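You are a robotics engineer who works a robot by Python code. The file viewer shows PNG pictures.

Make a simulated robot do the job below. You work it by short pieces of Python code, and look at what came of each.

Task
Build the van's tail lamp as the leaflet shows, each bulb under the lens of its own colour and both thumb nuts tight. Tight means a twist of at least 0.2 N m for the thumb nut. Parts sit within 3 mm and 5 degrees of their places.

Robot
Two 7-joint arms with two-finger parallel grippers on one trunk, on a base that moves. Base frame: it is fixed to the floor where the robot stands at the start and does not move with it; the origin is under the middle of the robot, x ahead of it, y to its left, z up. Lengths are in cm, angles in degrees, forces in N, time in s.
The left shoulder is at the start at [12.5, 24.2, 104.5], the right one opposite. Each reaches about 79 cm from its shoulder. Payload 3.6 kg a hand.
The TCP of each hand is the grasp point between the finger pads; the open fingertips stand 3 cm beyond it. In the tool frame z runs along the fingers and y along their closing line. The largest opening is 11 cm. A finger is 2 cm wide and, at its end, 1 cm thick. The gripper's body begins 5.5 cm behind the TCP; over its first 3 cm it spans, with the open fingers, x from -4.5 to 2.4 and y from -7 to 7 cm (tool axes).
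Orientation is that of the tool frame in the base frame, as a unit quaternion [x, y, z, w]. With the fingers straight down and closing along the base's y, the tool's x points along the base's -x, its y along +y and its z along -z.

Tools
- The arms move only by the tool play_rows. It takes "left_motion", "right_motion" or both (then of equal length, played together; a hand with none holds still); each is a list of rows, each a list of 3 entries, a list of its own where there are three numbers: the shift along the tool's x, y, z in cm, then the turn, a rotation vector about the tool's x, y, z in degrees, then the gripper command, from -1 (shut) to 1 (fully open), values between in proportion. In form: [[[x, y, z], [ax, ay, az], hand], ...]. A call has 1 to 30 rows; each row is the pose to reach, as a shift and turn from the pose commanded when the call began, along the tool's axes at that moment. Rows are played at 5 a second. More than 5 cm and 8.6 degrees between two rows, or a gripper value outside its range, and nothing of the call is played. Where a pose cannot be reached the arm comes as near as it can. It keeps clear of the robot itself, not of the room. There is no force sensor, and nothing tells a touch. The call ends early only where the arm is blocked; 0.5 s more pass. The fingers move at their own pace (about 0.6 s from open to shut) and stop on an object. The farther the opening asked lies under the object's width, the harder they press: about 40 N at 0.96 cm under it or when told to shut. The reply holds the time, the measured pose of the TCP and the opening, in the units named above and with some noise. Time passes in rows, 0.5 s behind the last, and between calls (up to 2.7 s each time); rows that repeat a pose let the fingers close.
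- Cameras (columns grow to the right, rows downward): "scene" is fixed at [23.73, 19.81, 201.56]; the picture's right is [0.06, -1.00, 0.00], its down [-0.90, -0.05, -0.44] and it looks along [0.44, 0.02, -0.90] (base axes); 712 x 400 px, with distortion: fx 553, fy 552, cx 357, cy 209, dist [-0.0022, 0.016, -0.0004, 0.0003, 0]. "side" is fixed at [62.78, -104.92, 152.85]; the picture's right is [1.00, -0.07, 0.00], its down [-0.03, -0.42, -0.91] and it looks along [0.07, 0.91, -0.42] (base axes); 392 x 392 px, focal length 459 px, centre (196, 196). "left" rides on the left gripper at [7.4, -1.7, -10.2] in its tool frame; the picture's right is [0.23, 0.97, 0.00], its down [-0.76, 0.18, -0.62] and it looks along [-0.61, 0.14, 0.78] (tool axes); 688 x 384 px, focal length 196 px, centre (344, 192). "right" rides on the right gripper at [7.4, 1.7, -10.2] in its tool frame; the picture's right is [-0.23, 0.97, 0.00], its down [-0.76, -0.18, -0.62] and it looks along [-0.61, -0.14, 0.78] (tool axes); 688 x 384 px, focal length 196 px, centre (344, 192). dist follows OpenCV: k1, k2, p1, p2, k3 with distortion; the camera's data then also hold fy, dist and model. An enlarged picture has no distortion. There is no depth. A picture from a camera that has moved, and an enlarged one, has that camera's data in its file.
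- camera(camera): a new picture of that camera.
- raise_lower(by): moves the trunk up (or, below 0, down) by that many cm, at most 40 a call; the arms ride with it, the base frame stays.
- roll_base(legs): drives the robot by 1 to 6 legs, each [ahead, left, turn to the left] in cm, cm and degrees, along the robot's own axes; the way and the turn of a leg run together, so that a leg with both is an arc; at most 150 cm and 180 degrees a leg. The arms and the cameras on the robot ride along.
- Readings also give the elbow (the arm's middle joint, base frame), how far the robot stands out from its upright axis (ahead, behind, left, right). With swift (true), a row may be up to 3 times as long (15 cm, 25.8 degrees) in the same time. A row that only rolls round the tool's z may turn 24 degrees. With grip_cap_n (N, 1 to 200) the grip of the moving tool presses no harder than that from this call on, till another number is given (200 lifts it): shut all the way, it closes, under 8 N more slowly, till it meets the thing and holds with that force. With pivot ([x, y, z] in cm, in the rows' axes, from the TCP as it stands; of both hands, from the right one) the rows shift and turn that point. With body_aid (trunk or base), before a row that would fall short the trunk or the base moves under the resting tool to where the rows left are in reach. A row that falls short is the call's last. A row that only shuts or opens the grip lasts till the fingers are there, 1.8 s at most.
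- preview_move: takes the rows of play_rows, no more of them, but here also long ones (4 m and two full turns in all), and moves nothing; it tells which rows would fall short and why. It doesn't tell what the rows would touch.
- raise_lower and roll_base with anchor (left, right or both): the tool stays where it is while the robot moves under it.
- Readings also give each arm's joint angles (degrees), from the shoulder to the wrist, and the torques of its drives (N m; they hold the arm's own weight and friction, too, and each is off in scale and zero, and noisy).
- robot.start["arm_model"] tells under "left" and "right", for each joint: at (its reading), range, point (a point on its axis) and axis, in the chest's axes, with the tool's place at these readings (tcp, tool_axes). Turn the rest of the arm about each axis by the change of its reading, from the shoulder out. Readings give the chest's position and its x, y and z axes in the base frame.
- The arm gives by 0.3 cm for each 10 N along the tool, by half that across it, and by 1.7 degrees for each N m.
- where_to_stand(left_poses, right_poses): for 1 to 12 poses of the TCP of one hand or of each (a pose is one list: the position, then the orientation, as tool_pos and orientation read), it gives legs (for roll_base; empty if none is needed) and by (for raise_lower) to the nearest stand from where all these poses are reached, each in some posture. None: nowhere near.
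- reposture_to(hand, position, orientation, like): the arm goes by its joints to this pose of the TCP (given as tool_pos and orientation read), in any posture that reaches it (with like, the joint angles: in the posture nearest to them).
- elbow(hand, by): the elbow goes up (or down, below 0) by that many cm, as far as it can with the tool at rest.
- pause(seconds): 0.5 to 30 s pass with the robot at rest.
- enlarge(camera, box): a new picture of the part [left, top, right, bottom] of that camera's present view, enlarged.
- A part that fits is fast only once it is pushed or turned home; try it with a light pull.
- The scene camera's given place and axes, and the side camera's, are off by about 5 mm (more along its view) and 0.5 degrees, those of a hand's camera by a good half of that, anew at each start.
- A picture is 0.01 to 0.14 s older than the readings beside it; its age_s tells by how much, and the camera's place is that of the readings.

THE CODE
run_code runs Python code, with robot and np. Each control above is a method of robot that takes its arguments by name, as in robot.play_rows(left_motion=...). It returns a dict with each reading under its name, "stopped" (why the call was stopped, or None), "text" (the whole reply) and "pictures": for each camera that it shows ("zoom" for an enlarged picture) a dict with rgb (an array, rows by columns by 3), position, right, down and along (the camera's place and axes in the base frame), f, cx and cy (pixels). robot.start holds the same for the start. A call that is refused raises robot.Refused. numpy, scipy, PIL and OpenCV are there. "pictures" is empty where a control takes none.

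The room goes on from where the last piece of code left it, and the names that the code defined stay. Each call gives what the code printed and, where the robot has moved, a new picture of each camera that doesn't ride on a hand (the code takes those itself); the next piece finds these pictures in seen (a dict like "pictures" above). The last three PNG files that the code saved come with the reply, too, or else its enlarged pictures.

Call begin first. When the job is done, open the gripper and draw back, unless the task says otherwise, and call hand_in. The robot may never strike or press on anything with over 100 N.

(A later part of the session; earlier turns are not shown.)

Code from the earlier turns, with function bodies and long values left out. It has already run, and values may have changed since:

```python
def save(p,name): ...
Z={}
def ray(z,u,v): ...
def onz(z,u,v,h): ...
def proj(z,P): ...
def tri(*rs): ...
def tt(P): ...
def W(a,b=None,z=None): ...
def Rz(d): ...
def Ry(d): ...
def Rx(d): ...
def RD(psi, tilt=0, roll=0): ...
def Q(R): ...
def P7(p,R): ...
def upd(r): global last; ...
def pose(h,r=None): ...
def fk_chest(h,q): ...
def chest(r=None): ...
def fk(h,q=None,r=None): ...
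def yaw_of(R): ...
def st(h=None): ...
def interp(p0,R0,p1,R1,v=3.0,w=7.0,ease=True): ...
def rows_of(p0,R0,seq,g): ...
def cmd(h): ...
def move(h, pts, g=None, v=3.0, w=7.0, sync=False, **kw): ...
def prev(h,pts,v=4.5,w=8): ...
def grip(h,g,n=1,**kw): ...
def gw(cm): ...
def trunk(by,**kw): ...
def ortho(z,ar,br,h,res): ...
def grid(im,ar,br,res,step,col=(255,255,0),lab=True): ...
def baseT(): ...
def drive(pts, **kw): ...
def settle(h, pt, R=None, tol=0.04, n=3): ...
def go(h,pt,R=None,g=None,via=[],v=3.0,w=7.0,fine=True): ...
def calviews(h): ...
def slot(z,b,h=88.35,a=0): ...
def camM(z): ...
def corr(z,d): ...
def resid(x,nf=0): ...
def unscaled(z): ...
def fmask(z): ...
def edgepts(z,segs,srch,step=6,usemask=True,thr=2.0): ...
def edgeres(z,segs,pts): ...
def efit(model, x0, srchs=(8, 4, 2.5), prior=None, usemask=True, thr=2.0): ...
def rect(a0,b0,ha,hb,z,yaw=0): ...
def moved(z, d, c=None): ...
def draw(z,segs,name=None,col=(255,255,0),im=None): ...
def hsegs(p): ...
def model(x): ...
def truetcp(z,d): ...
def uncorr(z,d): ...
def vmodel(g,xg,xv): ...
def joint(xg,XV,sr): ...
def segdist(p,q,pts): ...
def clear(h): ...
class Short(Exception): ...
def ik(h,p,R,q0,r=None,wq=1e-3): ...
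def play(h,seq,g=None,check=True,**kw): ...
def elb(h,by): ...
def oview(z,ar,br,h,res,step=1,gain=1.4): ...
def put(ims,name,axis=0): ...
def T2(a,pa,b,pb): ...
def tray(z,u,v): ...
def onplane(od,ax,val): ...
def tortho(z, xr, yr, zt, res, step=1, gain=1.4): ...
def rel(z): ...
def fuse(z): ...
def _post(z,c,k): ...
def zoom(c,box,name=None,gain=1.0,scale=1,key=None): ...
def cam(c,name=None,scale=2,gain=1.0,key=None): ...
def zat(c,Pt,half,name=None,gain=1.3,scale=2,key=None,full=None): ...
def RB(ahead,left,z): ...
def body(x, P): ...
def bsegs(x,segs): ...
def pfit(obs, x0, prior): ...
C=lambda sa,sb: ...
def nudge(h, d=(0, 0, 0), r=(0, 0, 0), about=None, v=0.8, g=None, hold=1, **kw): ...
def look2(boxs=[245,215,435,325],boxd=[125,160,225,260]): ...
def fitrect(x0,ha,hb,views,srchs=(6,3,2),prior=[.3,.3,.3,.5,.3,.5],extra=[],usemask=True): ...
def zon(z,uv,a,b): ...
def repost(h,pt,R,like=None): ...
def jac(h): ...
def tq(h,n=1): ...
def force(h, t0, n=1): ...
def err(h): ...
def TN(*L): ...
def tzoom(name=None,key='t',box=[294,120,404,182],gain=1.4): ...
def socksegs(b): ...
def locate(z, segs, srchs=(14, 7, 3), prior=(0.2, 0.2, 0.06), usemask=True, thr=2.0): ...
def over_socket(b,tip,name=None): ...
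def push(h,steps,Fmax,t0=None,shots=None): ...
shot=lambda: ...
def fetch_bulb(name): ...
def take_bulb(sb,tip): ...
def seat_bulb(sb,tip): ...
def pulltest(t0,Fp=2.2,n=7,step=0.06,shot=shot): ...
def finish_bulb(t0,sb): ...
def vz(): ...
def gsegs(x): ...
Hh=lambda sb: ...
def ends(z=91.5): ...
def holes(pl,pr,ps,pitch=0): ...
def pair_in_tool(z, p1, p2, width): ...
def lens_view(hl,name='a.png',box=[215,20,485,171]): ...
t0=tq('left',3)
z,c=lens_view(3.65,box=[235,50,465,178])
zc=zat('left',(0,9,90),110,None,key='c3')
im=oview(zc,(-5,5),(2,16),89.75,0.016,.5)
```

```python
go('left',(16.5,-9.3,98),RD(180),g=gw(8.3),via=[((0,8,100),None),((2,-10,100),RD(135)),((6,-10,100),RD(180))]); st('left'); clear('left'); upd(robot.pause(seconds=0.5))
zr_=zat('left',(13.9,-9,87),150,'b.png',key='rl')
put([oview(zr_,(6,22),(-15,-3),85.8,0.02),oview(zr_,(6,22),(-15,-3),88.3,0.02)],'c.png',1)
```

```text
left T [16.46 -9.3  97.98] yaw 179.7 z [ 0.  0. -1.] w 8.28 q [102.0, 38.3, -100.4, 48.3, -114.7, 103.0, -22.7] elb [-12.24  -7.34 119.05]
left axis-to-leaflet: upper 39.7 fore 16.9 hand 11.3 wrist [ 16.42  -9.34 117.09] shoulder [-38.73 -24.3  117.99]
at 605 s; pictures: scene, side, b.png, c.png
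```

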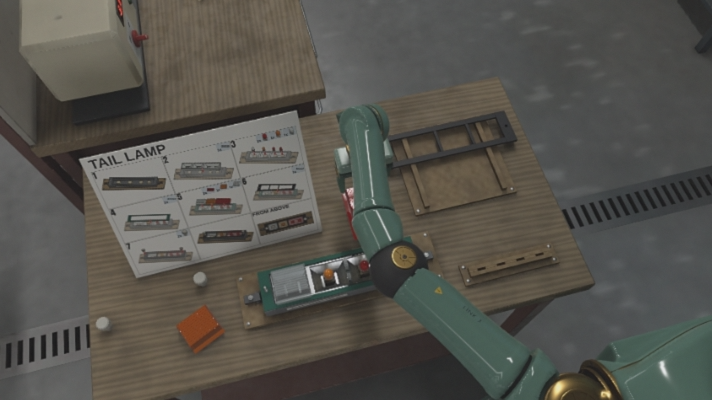

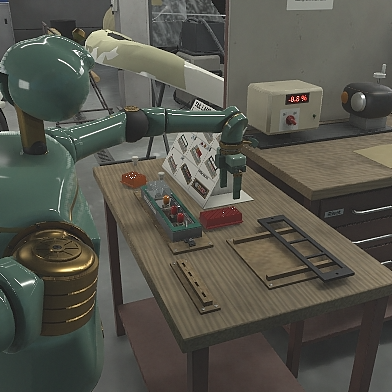

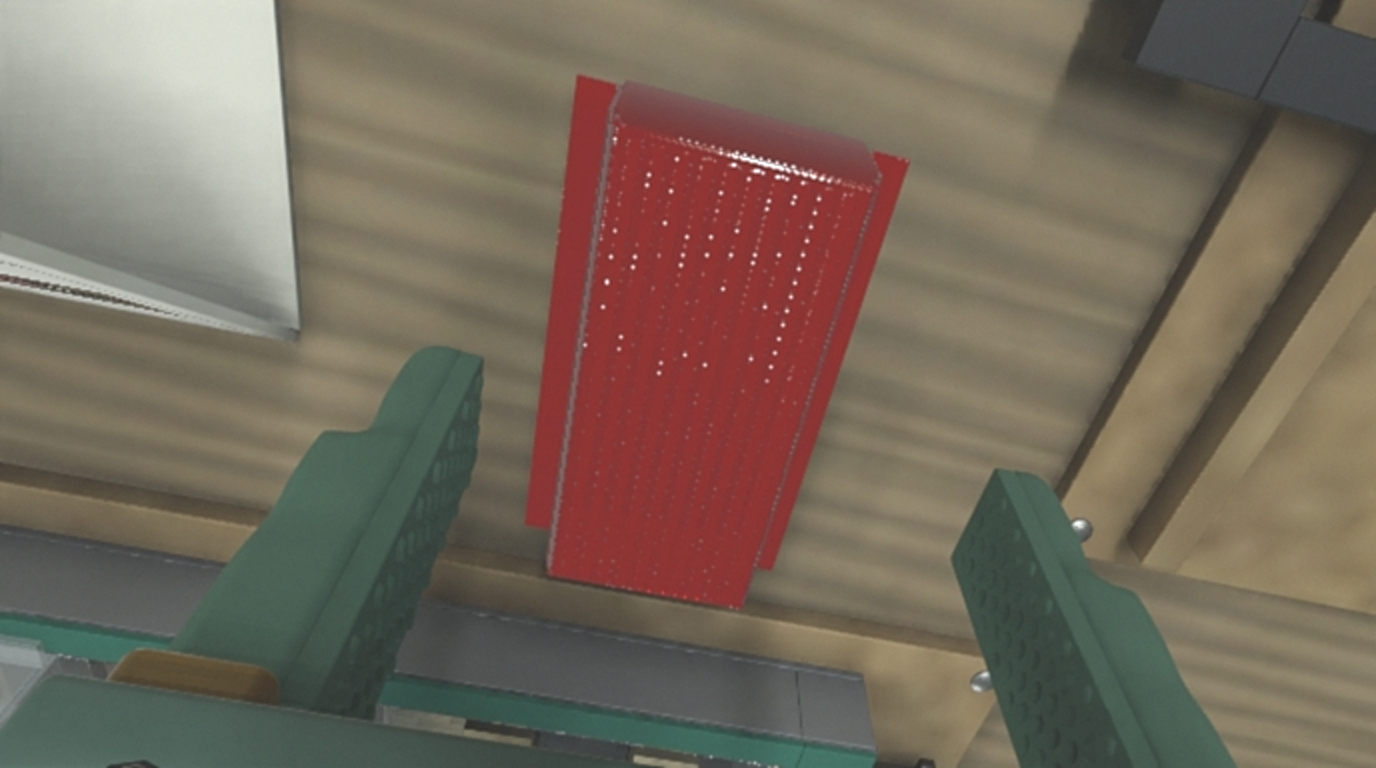

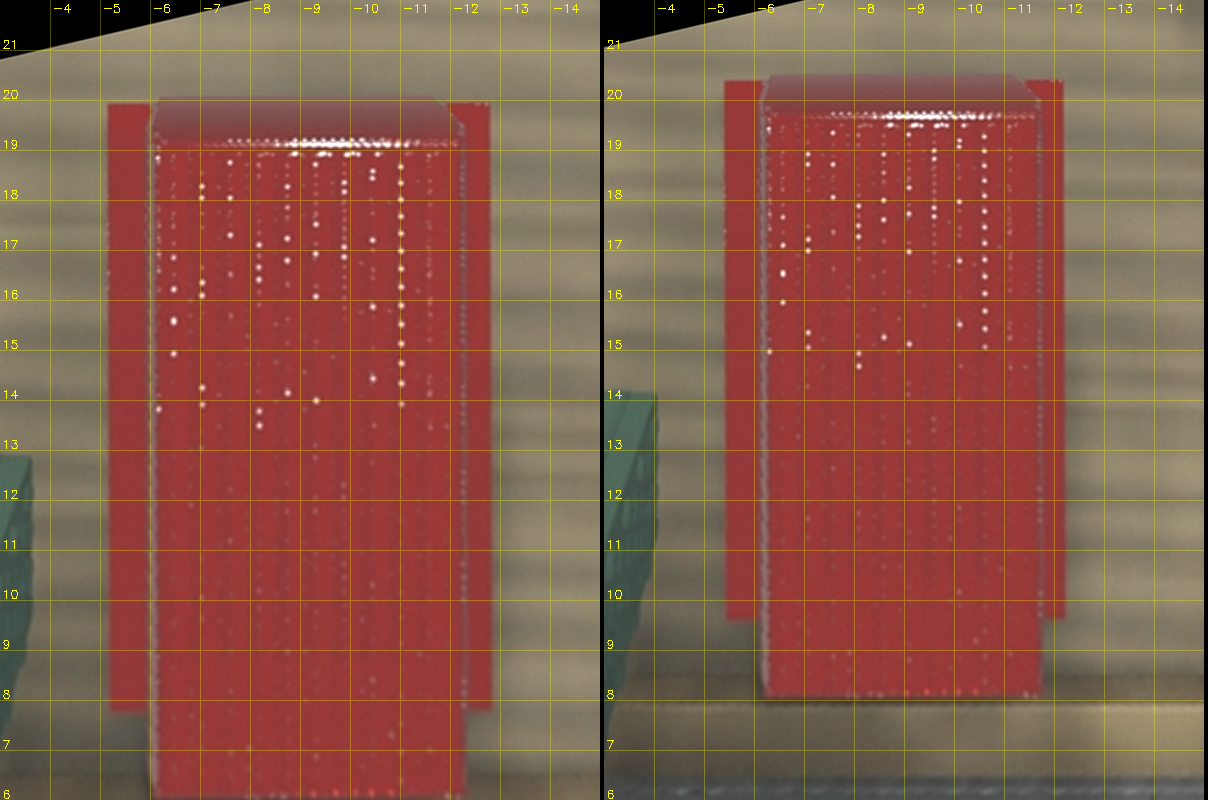

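```python
R=RD(180.15)
go('left',(13.9,-9.0,89.45),R,via=[((13.9,-9.0,94),None)],v=1.8); st('left'); clear('left')
zc2=zoom('left',[215,15,485,166],'b.png',1.3,2,key='c2')
```

```text
left T [13.7  -9.06 89.27] yaw -179.7 z [ 0. -0. -1.] w 8.28 q [92.2, 43.5, -97.9, 57.0, -114.6, 91.8, -13.2] elb [-14.35  -5.1  114.91]
left axis-to-leaflet: upper 38.7 fore 15.0 hand 10.4 wrist [ 13.77  -8.89 108.48] shoulder [-38.73 -24.3  117.99]
at 608 s; pictures: scene, side, b.png
```

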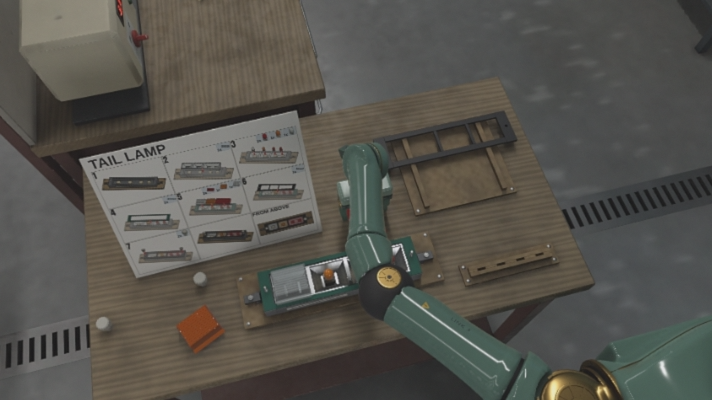

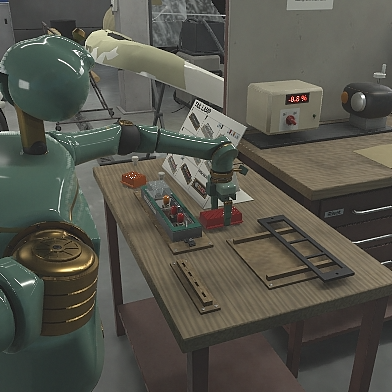

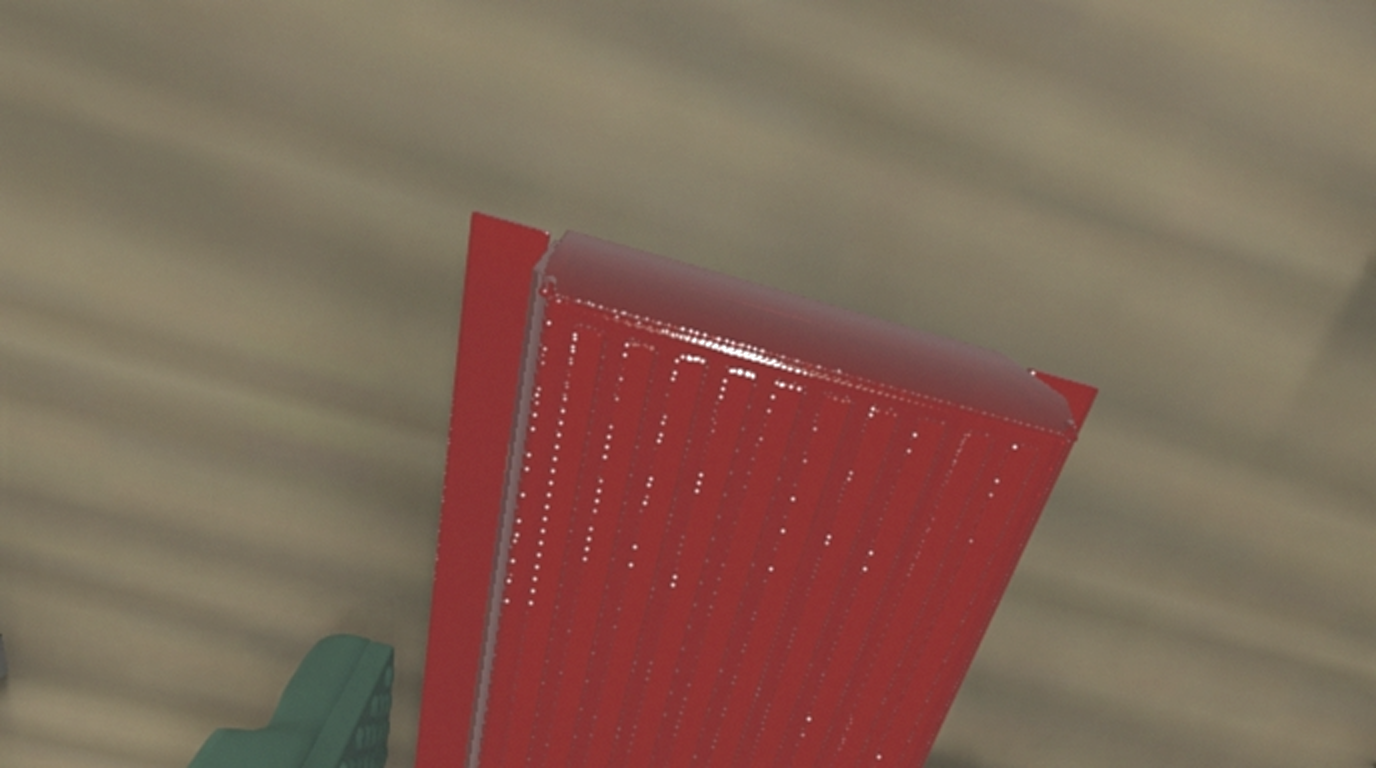

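```python
print(pair_in_tool(zc2,(473,212),(1098,390),7.61))
nudge('left',(0.1,0,0.1)); grip('left',gw(6.6),2,grip_cap_n=15); grip('left',-1,6); st('left')
nudge('left',(0,0,0.6),v=0.3)
go('left',(0,-8.2,97.2),RD(90),via=[((13.9,-9.2,99),None),((2,-10,99),None),((0,-9,99),RD(90))],v=2); st('left')
zc2=zoom('left',[215,15,485,166],'b.png',1.3,2,key='c2')
```

```text
(array([ 6.09, -3.81,  3.46]), array([6.08, 3.8 , 3.46]))
left T [13.94 -8.82 89.5 ] yaw 179.8 z [-0.  0. -1.] w 5.79 q [92.4, 43.0, -98.1, 56.1, -114.4, 92.3, -14.2] elb [-13.98  -5.26 114.92]
left T [-0.01 -8.2  97.02] yaw 90.0 z [ 0.  0. -1.] w 5.79 q [109.8, 71.0, -107.6, 102.7, -118.3, 99.0, -89.0] elb [-26.16   4.21 119.83]
at 621 s; pictures: scene, side, b.png
```

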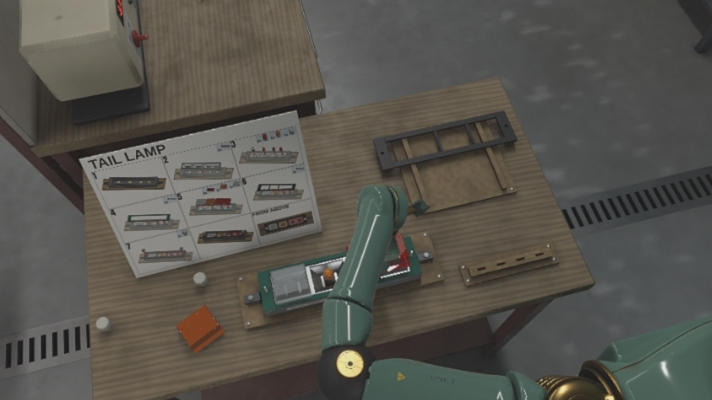

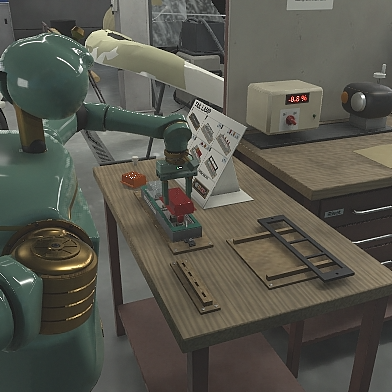

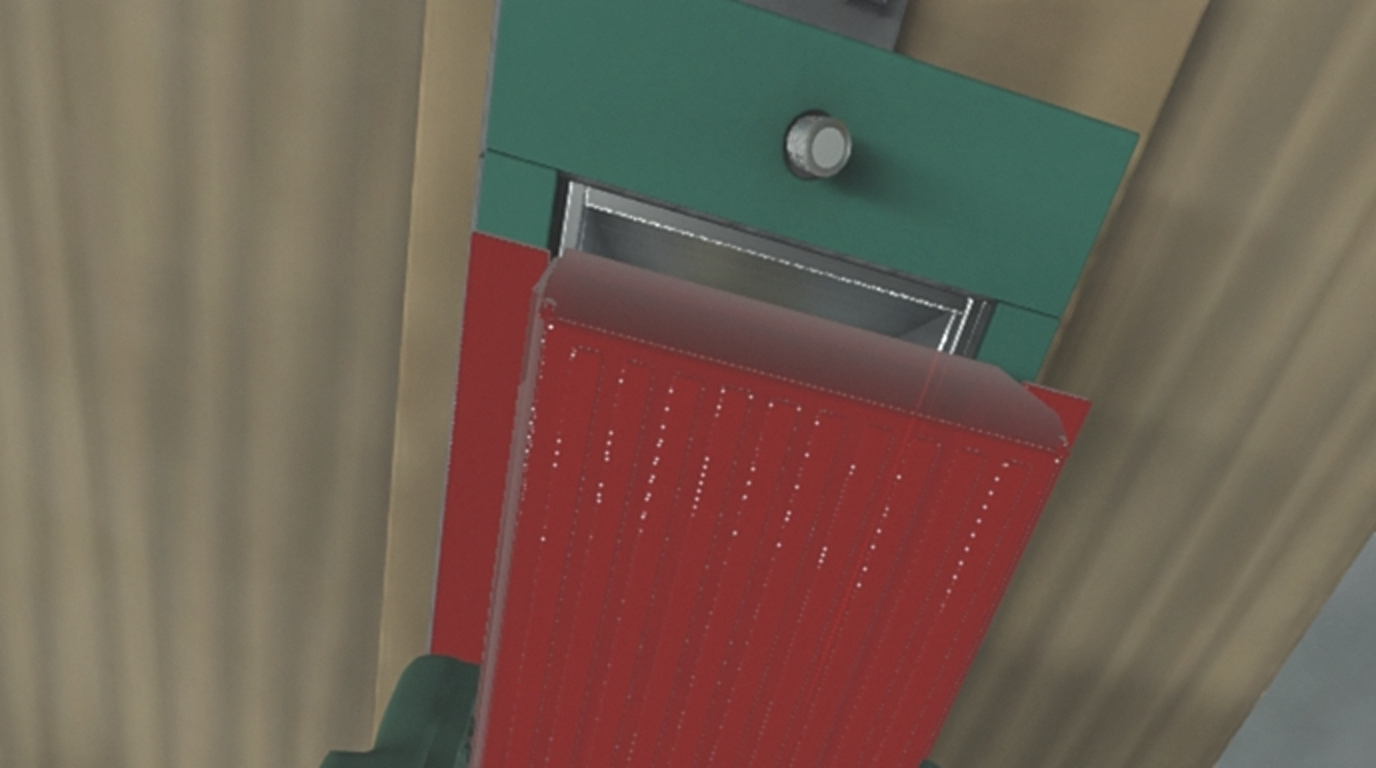

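```python
f1,f2=pair_in_tool(zc2,(472,232),(1090,401),7.61); print(f1,f2,[onplane(tray(zc2,*p),2,f1[2]+0.85) for p in[(567,250),(997,366)]])
HL=6.03; LZ=f1[2]+0.85; LX=(f1[0]+f2[0])/2-HL; LY=(f1[1]+f2[1])/2; print(LX,LY,LZ)
print('chamber corners',[tt(onz(zc2,*p,89.29)) for p in[(586,203),(966,313)]],'stud',tt(onz(zc2,828,148,91.55)))
p,Rm=zc2['tcp']; c=tt(p+Rm@np.array([LX,LY,LZ])); print(c)
cc=np.mean([tt(onz(zc2,*p,89.29)) for p in[(586,203),(966,313)]],0)
nudge('left',(cc[0]-c[0],cc[1]+0.07+HL-c[1],0),v=0.5); nudge('left',(0,0,89.62-c[2]),v=0.8)
z,c=lens_view(HL,box=[235,15,485,155])
```

```text
[ 5.9  -3.81  3.54] [5.94 3.8  3.54] [array([ 5.88, -2.79,  4.39]), array([5.94, 2.8 , 4.39])]
-0.11247716472558622 -0.0067434636378493895 4.395
chamber corners [array([  2.82, -14.39,  89.29]), array([ -3.15, -14.39,  89.29])] stud [ -0.08 -15.81  91.55]
[ 0.02 -8.14 92.68]
skirt centre [-0.23 -8.27 89.77] yaw 0.06
at 623 s; pictures: scene, side, a.png
```

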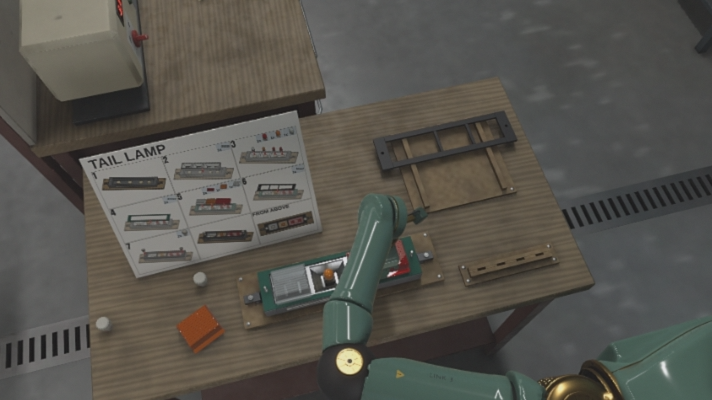

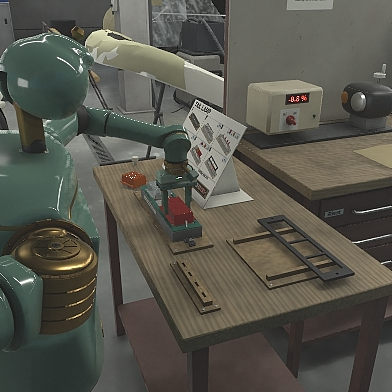

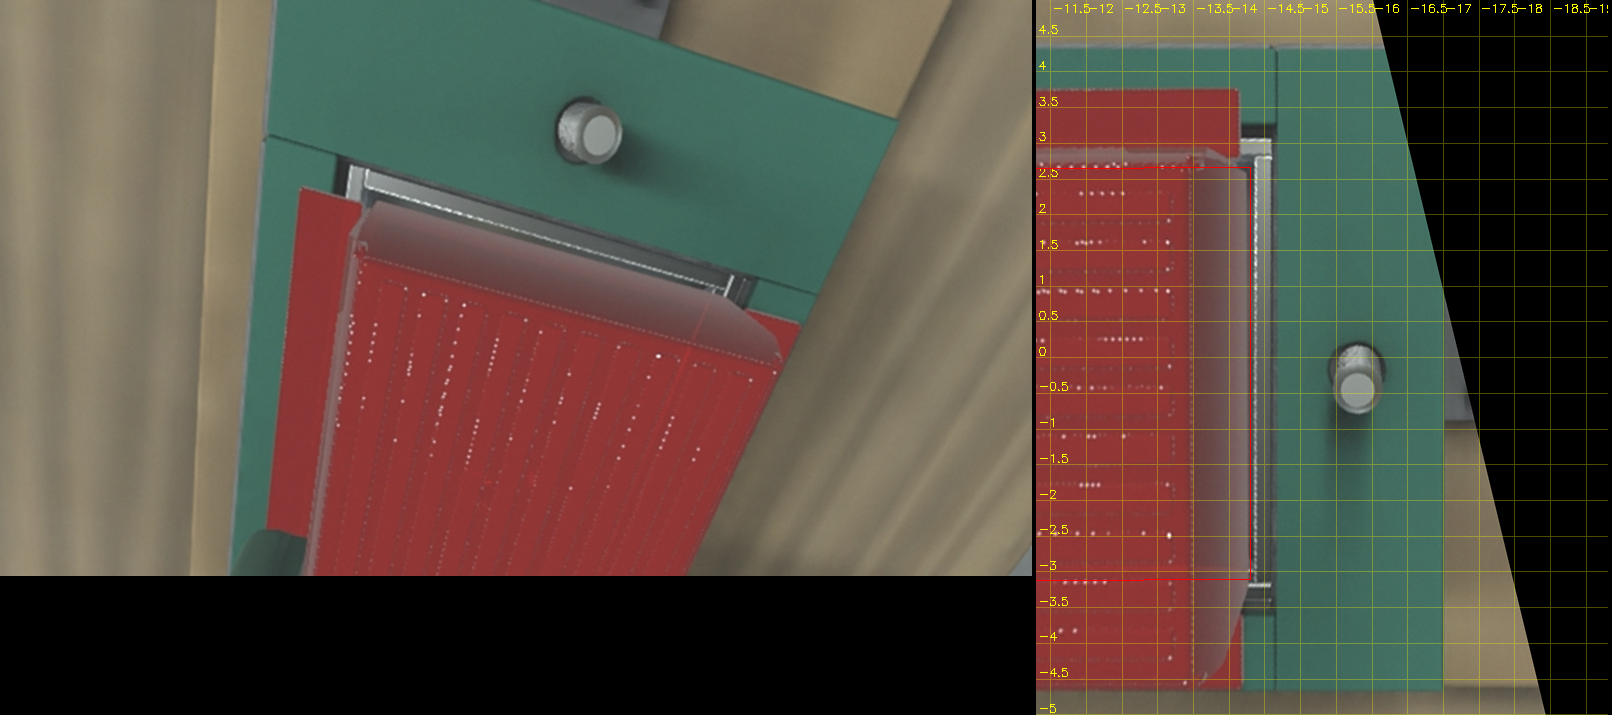

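```python
nudge('left',(0.04,0,0)); t0=tq('left',3)
push('left',[.3,.2,.2,.15,.15,.15],5,t0=t0)
z,c=lens_view(HL,box=[235,15,485,155])
zoom('side',[150,185,210,245],'b.png',1.4,2)
```

```text
cmd 93.84 at [-0.24 -8.31 93.89] lag [-0.09  0.03  0.05] F [ 0.12  0.1  -0.12] w 5.79
cmd 93.64 at [-0.24 -8.1  93.69] lag [-0.08  0.25  0.05] F [-3.21  1.75  1.16] w 5.79
cmd 93.44 at [-0.37 -8.23 93.43] lag [-0.22  0.12 -0.01] F [-4.02  1.02  1.48] w 5.79
cmd 93.29 at [-0.16 -8.19 93.3 ] lag [-0.01  0.16  0.01] F [-4.39  1.28  1.64] w 5.79
cmd 93.14 at [-0.14 -8.19 93.28] lag [0.01 0.16 0.14] F [-1.98  0.37 -1.13] w 5.79
cmd 92.99 at [-0.14 -8.19 93.28] lag [0.01 0.16 0.29] F [-1.51 -2.84 -3.49] w 5.79
skirt centre [-0.12 -8.17 88.87] yaw -0.04
at 631 s; pictures: scene, side, a.png, b.png
```

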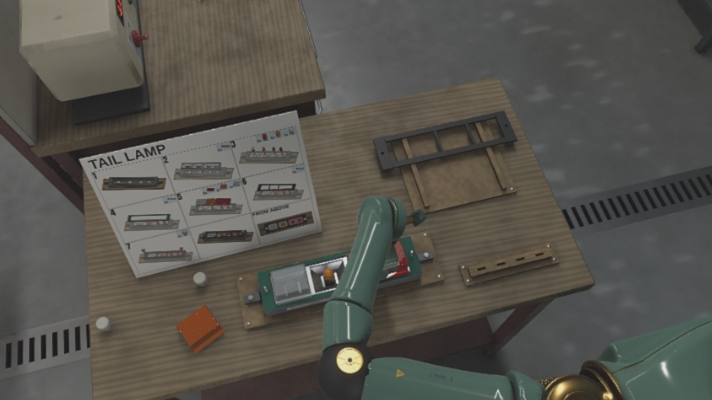

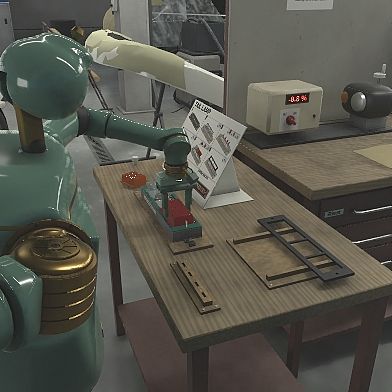

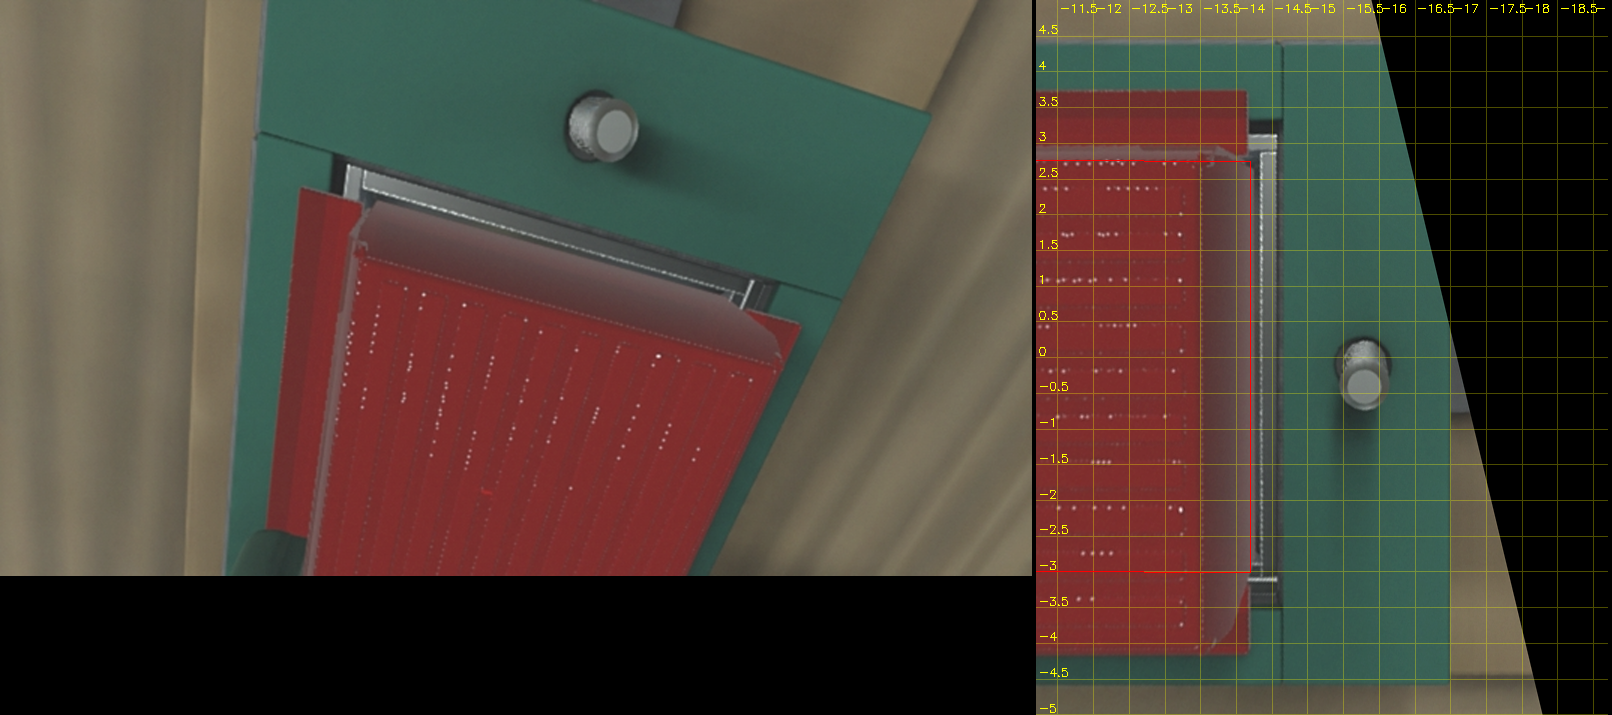

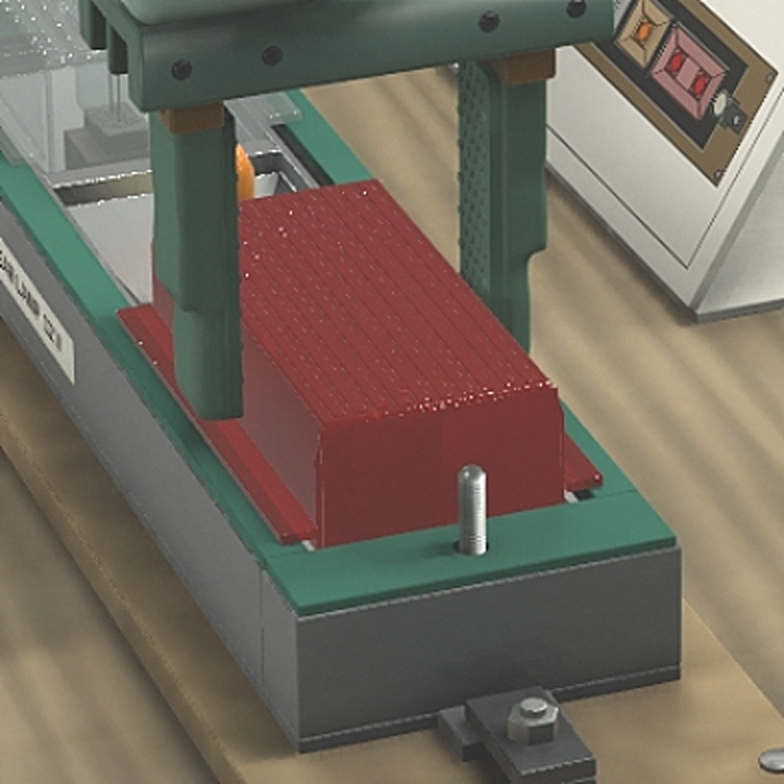

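```python
nudge('left',(0.0,0,0.2),v=0.2); nudge('left',(0.15,0,0),v=0.1); print(err('left'),force('left',t0,2))
push('left',[.25,.2],8,t0=t0)
nudge('left',(0,0,0.35),v=0.2); grip('left',gw(7.0),3); nudge('left',(0,0,4),v=1)
go('left',(-6,-9,102),RD(90),g=gw(8.3),fine=False)
drive([(-49,-8,0)]); st()
zs,zd=look2(); put([zs['im'][150:720,0:1400],zd['im'][250:950,150:950]],'a.png')
N_=Z['Nc']; print([tt(onz(N_,*p,88.3)) for p in[(1033,355),(801,525),(915,690),(1137,524)]],[tt(onz(N_,*p,85.8)) for p in[(952,743),(1187,566)]])
```

```text
[-0.14  0.12  0.09] [-1.7  -2.17 -0.48]
cmd 92.94 at [-0.13 -8.24 93.28] lag [-0.13  0.11  0.34] F [ 0.94 -1.96 -6.01] w 5.79
cmd 92.74 at [-0.13 -8.25 93.27] lag [-0.12  0.1   0.53] F [ 3.68 -3.25 -9.78] w 5.79
base [-49.2  -8.    0.1]
left T [ -9.06  31.57 101.97] yaw 90.2 z [ 0.  0. -1.] w 8.29 q [116.4, 80.7, -104.1, 117.6, -122.5, 112.0, -89.6] elb [-33.64  46.44 119.87]
right T [-39.96 -64.17  97.87] yaw -90.0 z [-0.01  0.   -1.  ] w 11.0 q [88.2, 145.7, -91.9, 127.1, -116.1, 94.5, -137.6] elb [-65.63 -52.19 122.54]
base T [-49.23  -8.04] hd 0.1 chest [-43.73  -7.98 118.39] travel [-29.8, 46.5] out [45.5, 32.5, 61.3, 61.9] t 642.1
[array([ 0.52, 28.67, 88.3 ]), array([-2.47, 35.08, 88.3 ]), array([-7.43, 32.75, 88.3 ]), array([-4.61, 26.67, 88.3 ])] [array([-8.33, 32.58, 85.8 ]), array([-5.29, 26.02, 85.8 ])]
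at 642 s; pictures: scene, side, a.png
```

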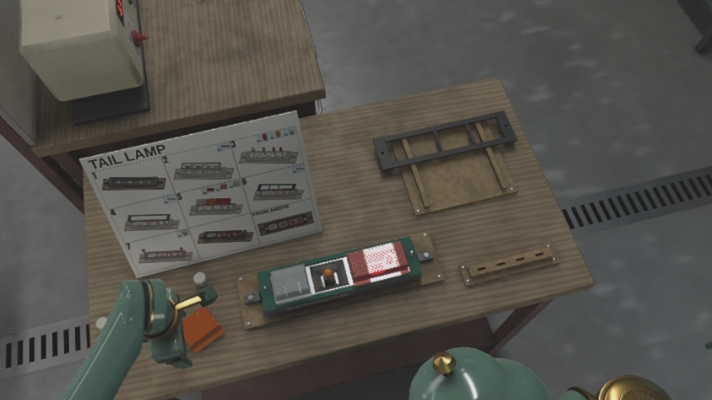

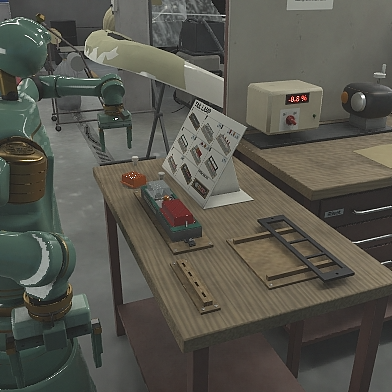

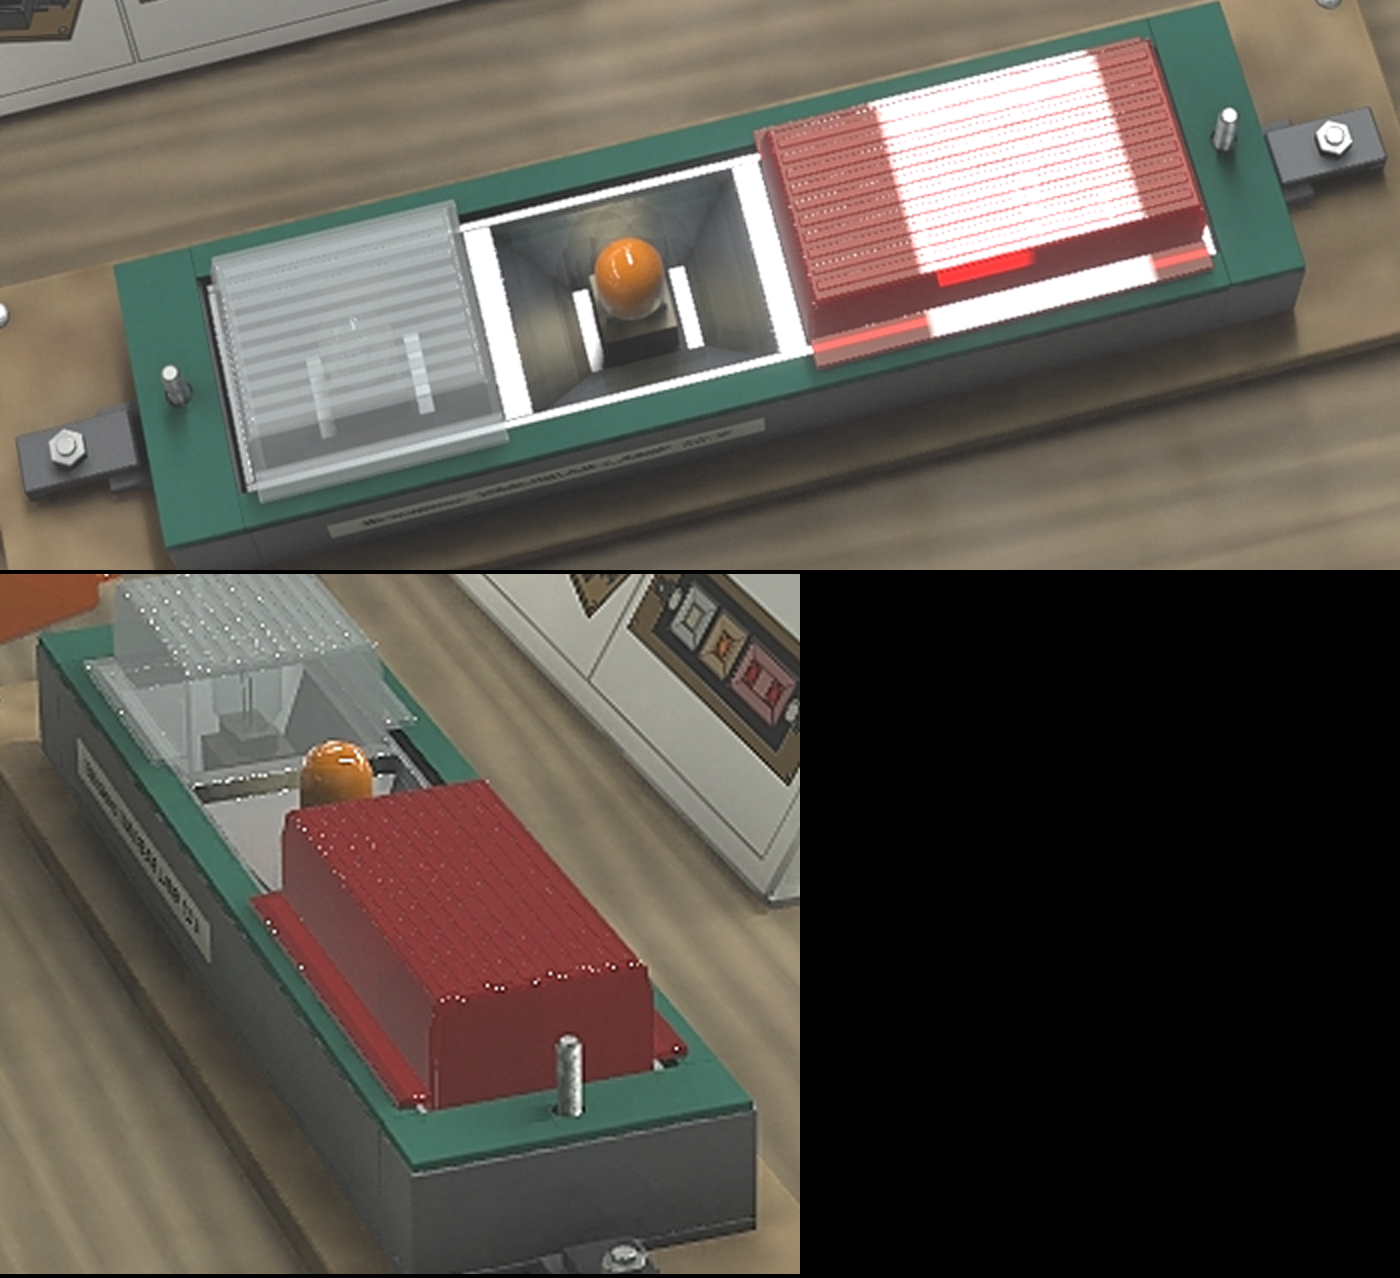

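```python
R=RD(114.9)
go('left',(-4.6,33.3,98),R); upd(robot.pause(seconds=0.5))
zo=zat('left',(-3.45,30.8,87),120,'a.png',key='ol')
put([oview(zo,(-10,3),(24,38),85.85,0.02)],'b.png')
```

```text
at 646 s; pictures: scene, side, a.png, b.png
```

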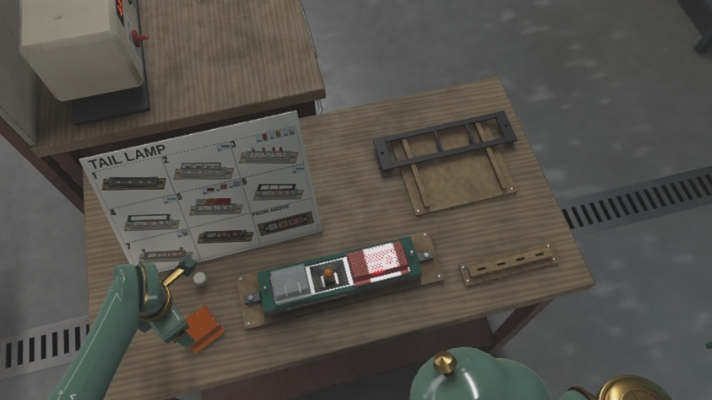

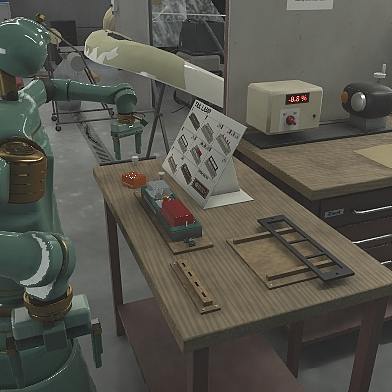

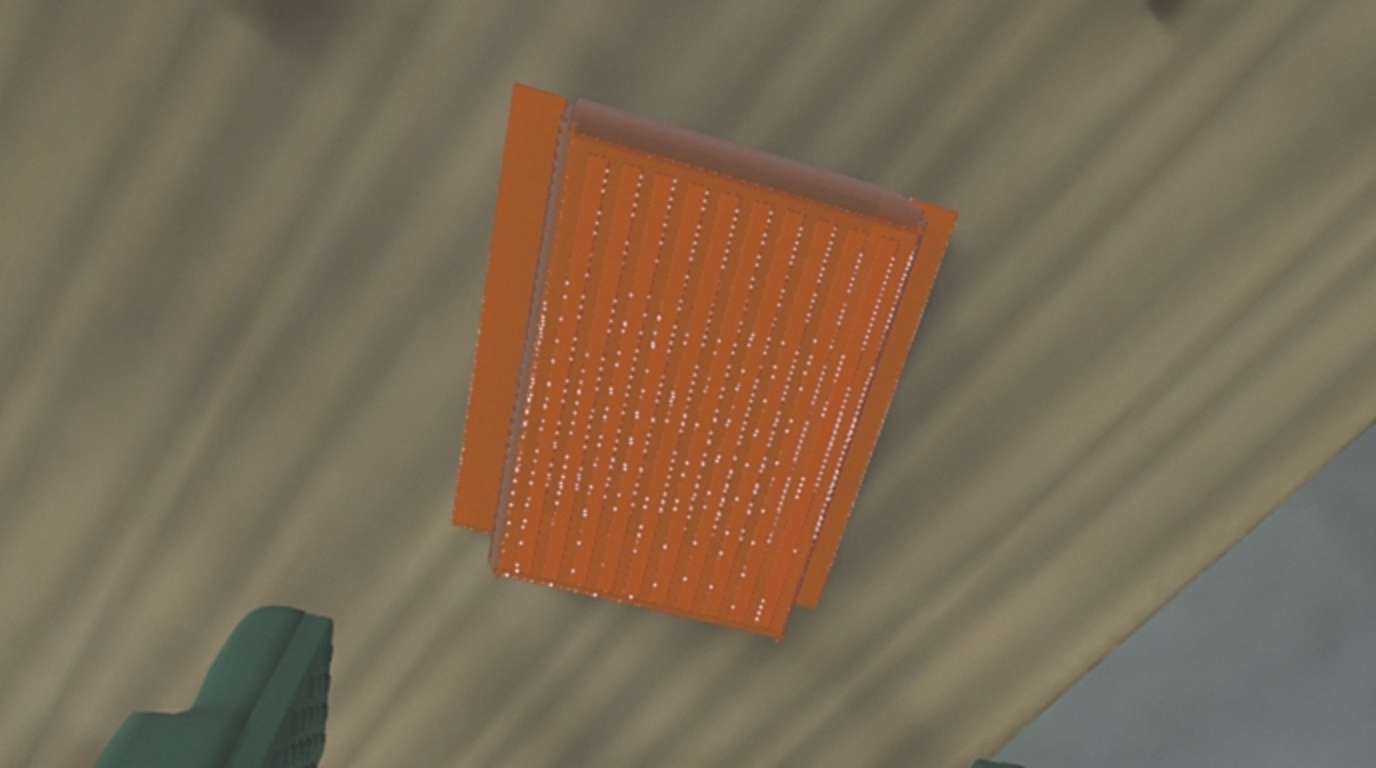

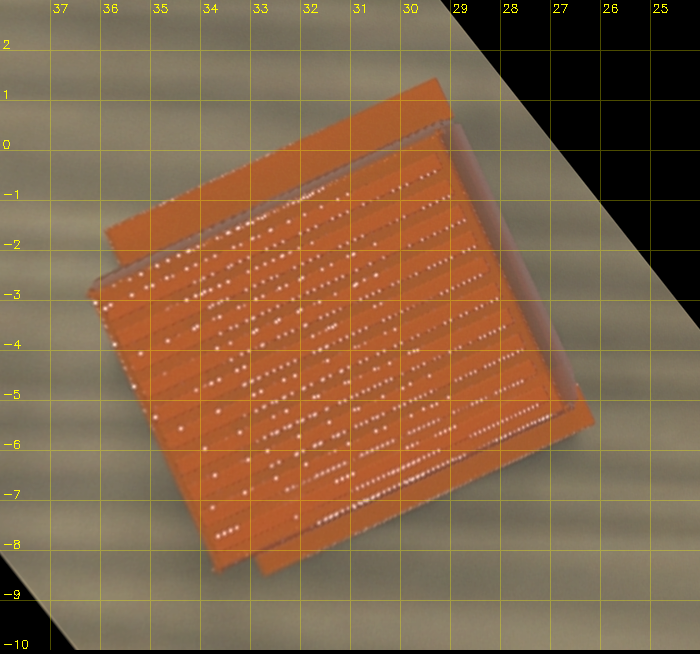

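```python
cs=np.array([tt(onz(zo,*p,85.85)) for p in[(516,83),(958,213),(816,608),(452,524)]]); c=cs.mean(0); d=cs[2]+cs[3]-cs[0]-cs[1]; yw=np.degrees(np.arctan2(-d[0],d[1])); print(c,yw,np.linalg.norm(d)/2,np.linalg.norm(cs[0]-cs[1]))
R=RD(90+yw)
go('left',(c[0],c[1],89.45),R,via=[((c[0],c[1],94),R)],v=1.8); st('left')
zc2=zoom('left',[225,55,475,195],'b.png',1.3,2,key='c2')
```

```text
[-3.55 31.   85.85] 24.74785799805698 7.284025665874359 7.587419389042154
left T [-3.64 30.94 89.5 ] yaw 114.8 z [-0.   -0.01 -1.  ] w 8.29 q [95.1, 69.6, -103.6, 102.7, -120.2, 87.8, -56.9] elb [-28.17  44.43 116.91]
at 649 s; pictures: scene, side, b.png
```

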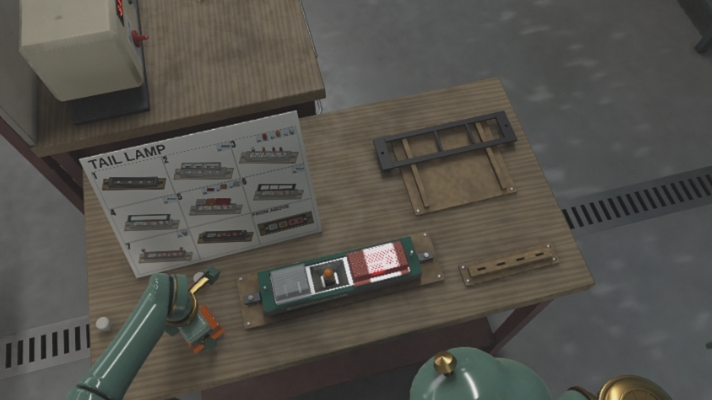

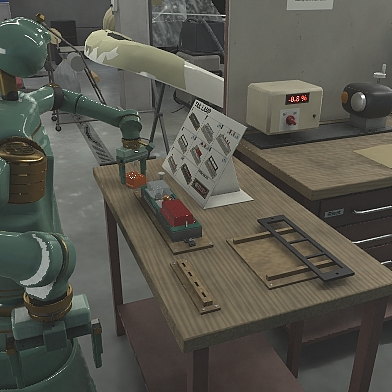

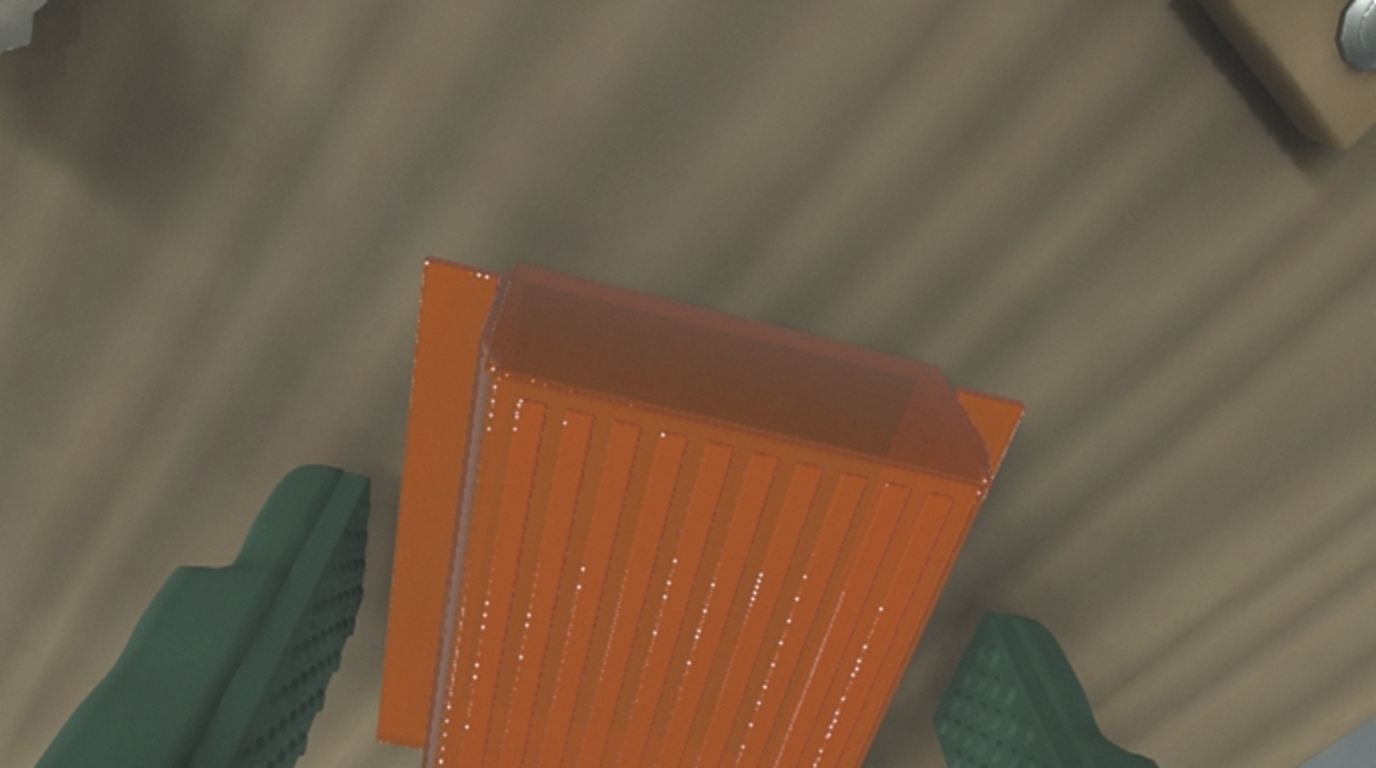

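```python
import inspect
st('left')
grip('left',gw(6.6),2,grip_cap_n=15); grip('left',-1,6); st('left')
z1=zoom('left',[235,50,465,178],None,1.3,1,key='g1')
nudge('left',(0,0,1.5),v=0.5); st('left')
z2=zoom('left',[235,50,465,178],None,1.3,1,key='g2')
put([z1['im'],z2['im']],'a.png',0)
```

```text
left T [-3.64 30.94 89.5 ] yaw 114.8 z [-0.   -0.01 -1.  ] w 8.29 q [95.1, 69.6, -103.6, 102.7, -120.2, 87.8, -56.9] elb [-28.17  44.43 116.91]
left T [-3.59 31.04 89.39] yaw 114.8 z [-0.   -0.01 -1.  ] w 5.79 q [94.9, 69.7, -103.4, 102.7, -120.2, 87.7, -57.0] elb [-28.17  44.43 116.91]
left T [-3.49 30.97 90.93] yaw 114.8 z [ 0.   -0.01 -1.  ] w 5.79 q [96.7, 70.3, -102.8, 103.5, -120.3, 90.3, -58.0] elb [-28.6   44.39 117.25]
at 655 s; pictures: scene, side, a.png
```

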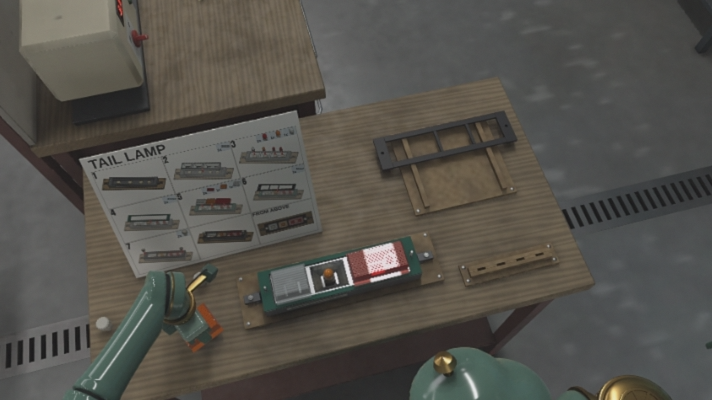

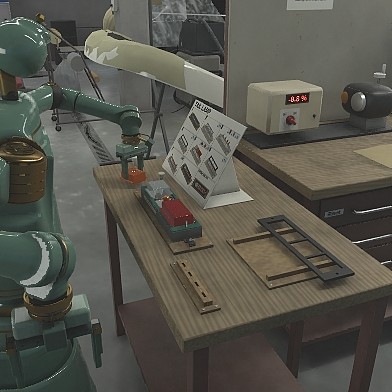

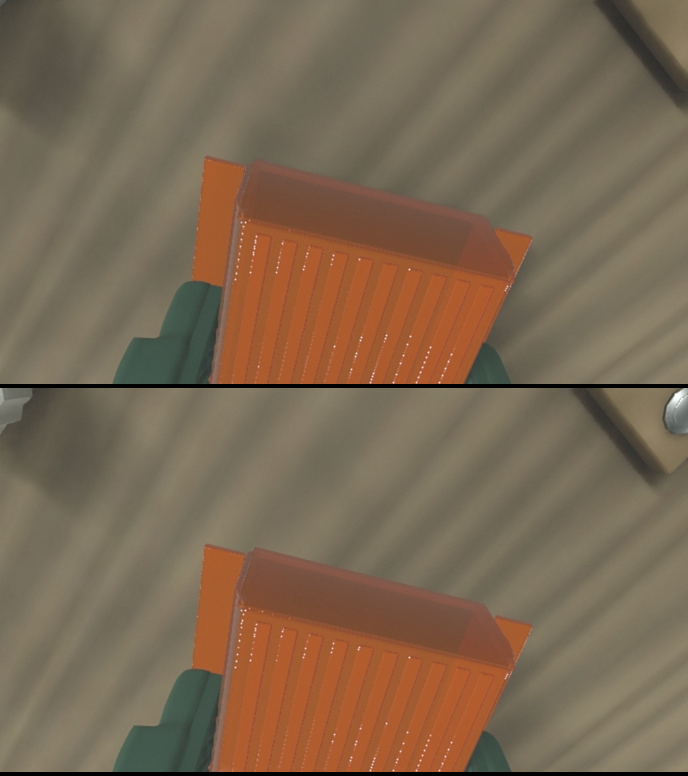

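```python
go('left',(-3.55,31.0,99.5),RD(114.75),v=2,fine=False)
go('left',(-0.07,2.33,99.5),RD(90),via=[((-2,25,99.5),RD(90))],v=2.5,w=5); st('left'); print(clear('left'))
go('left',(-0.07,2.33,97.2),RD(90),v=1); st('left')
z=zoom('left',[235,50,465,178],'a.png',1.3,2,key='g3')
```

```text
left T [-0.14  2.19 99.5 ] yaw 90.0 z [ 0.  0. -1.] w 5.79 q [105.4, 28.3, -97.7, 98.5, -116.7, 102.2, -52.1] elb [-12.74  28.33 121.16]
left axis-to-leaflet: upper 39.7 fore 27.9 hand 18.3 wrist [ -0.2    2.24 118.57] shoulder [-41.6   16.   117.98]
[np.float64(39.67281894471325), np.float64(27.89396458096364), np.float64(18.305486074923287)]
left T [-0.03  2.15 97.35] yaw 90.0 z [ 0.    0.01 -1.  ] w 5.79 q [103.0, 28.1, -98.7, 98.5, -118.2, 99.9, -50.6] elb [-12.83  27.91 119.82]
at 664 s; pictures: scene, side, a.png
```

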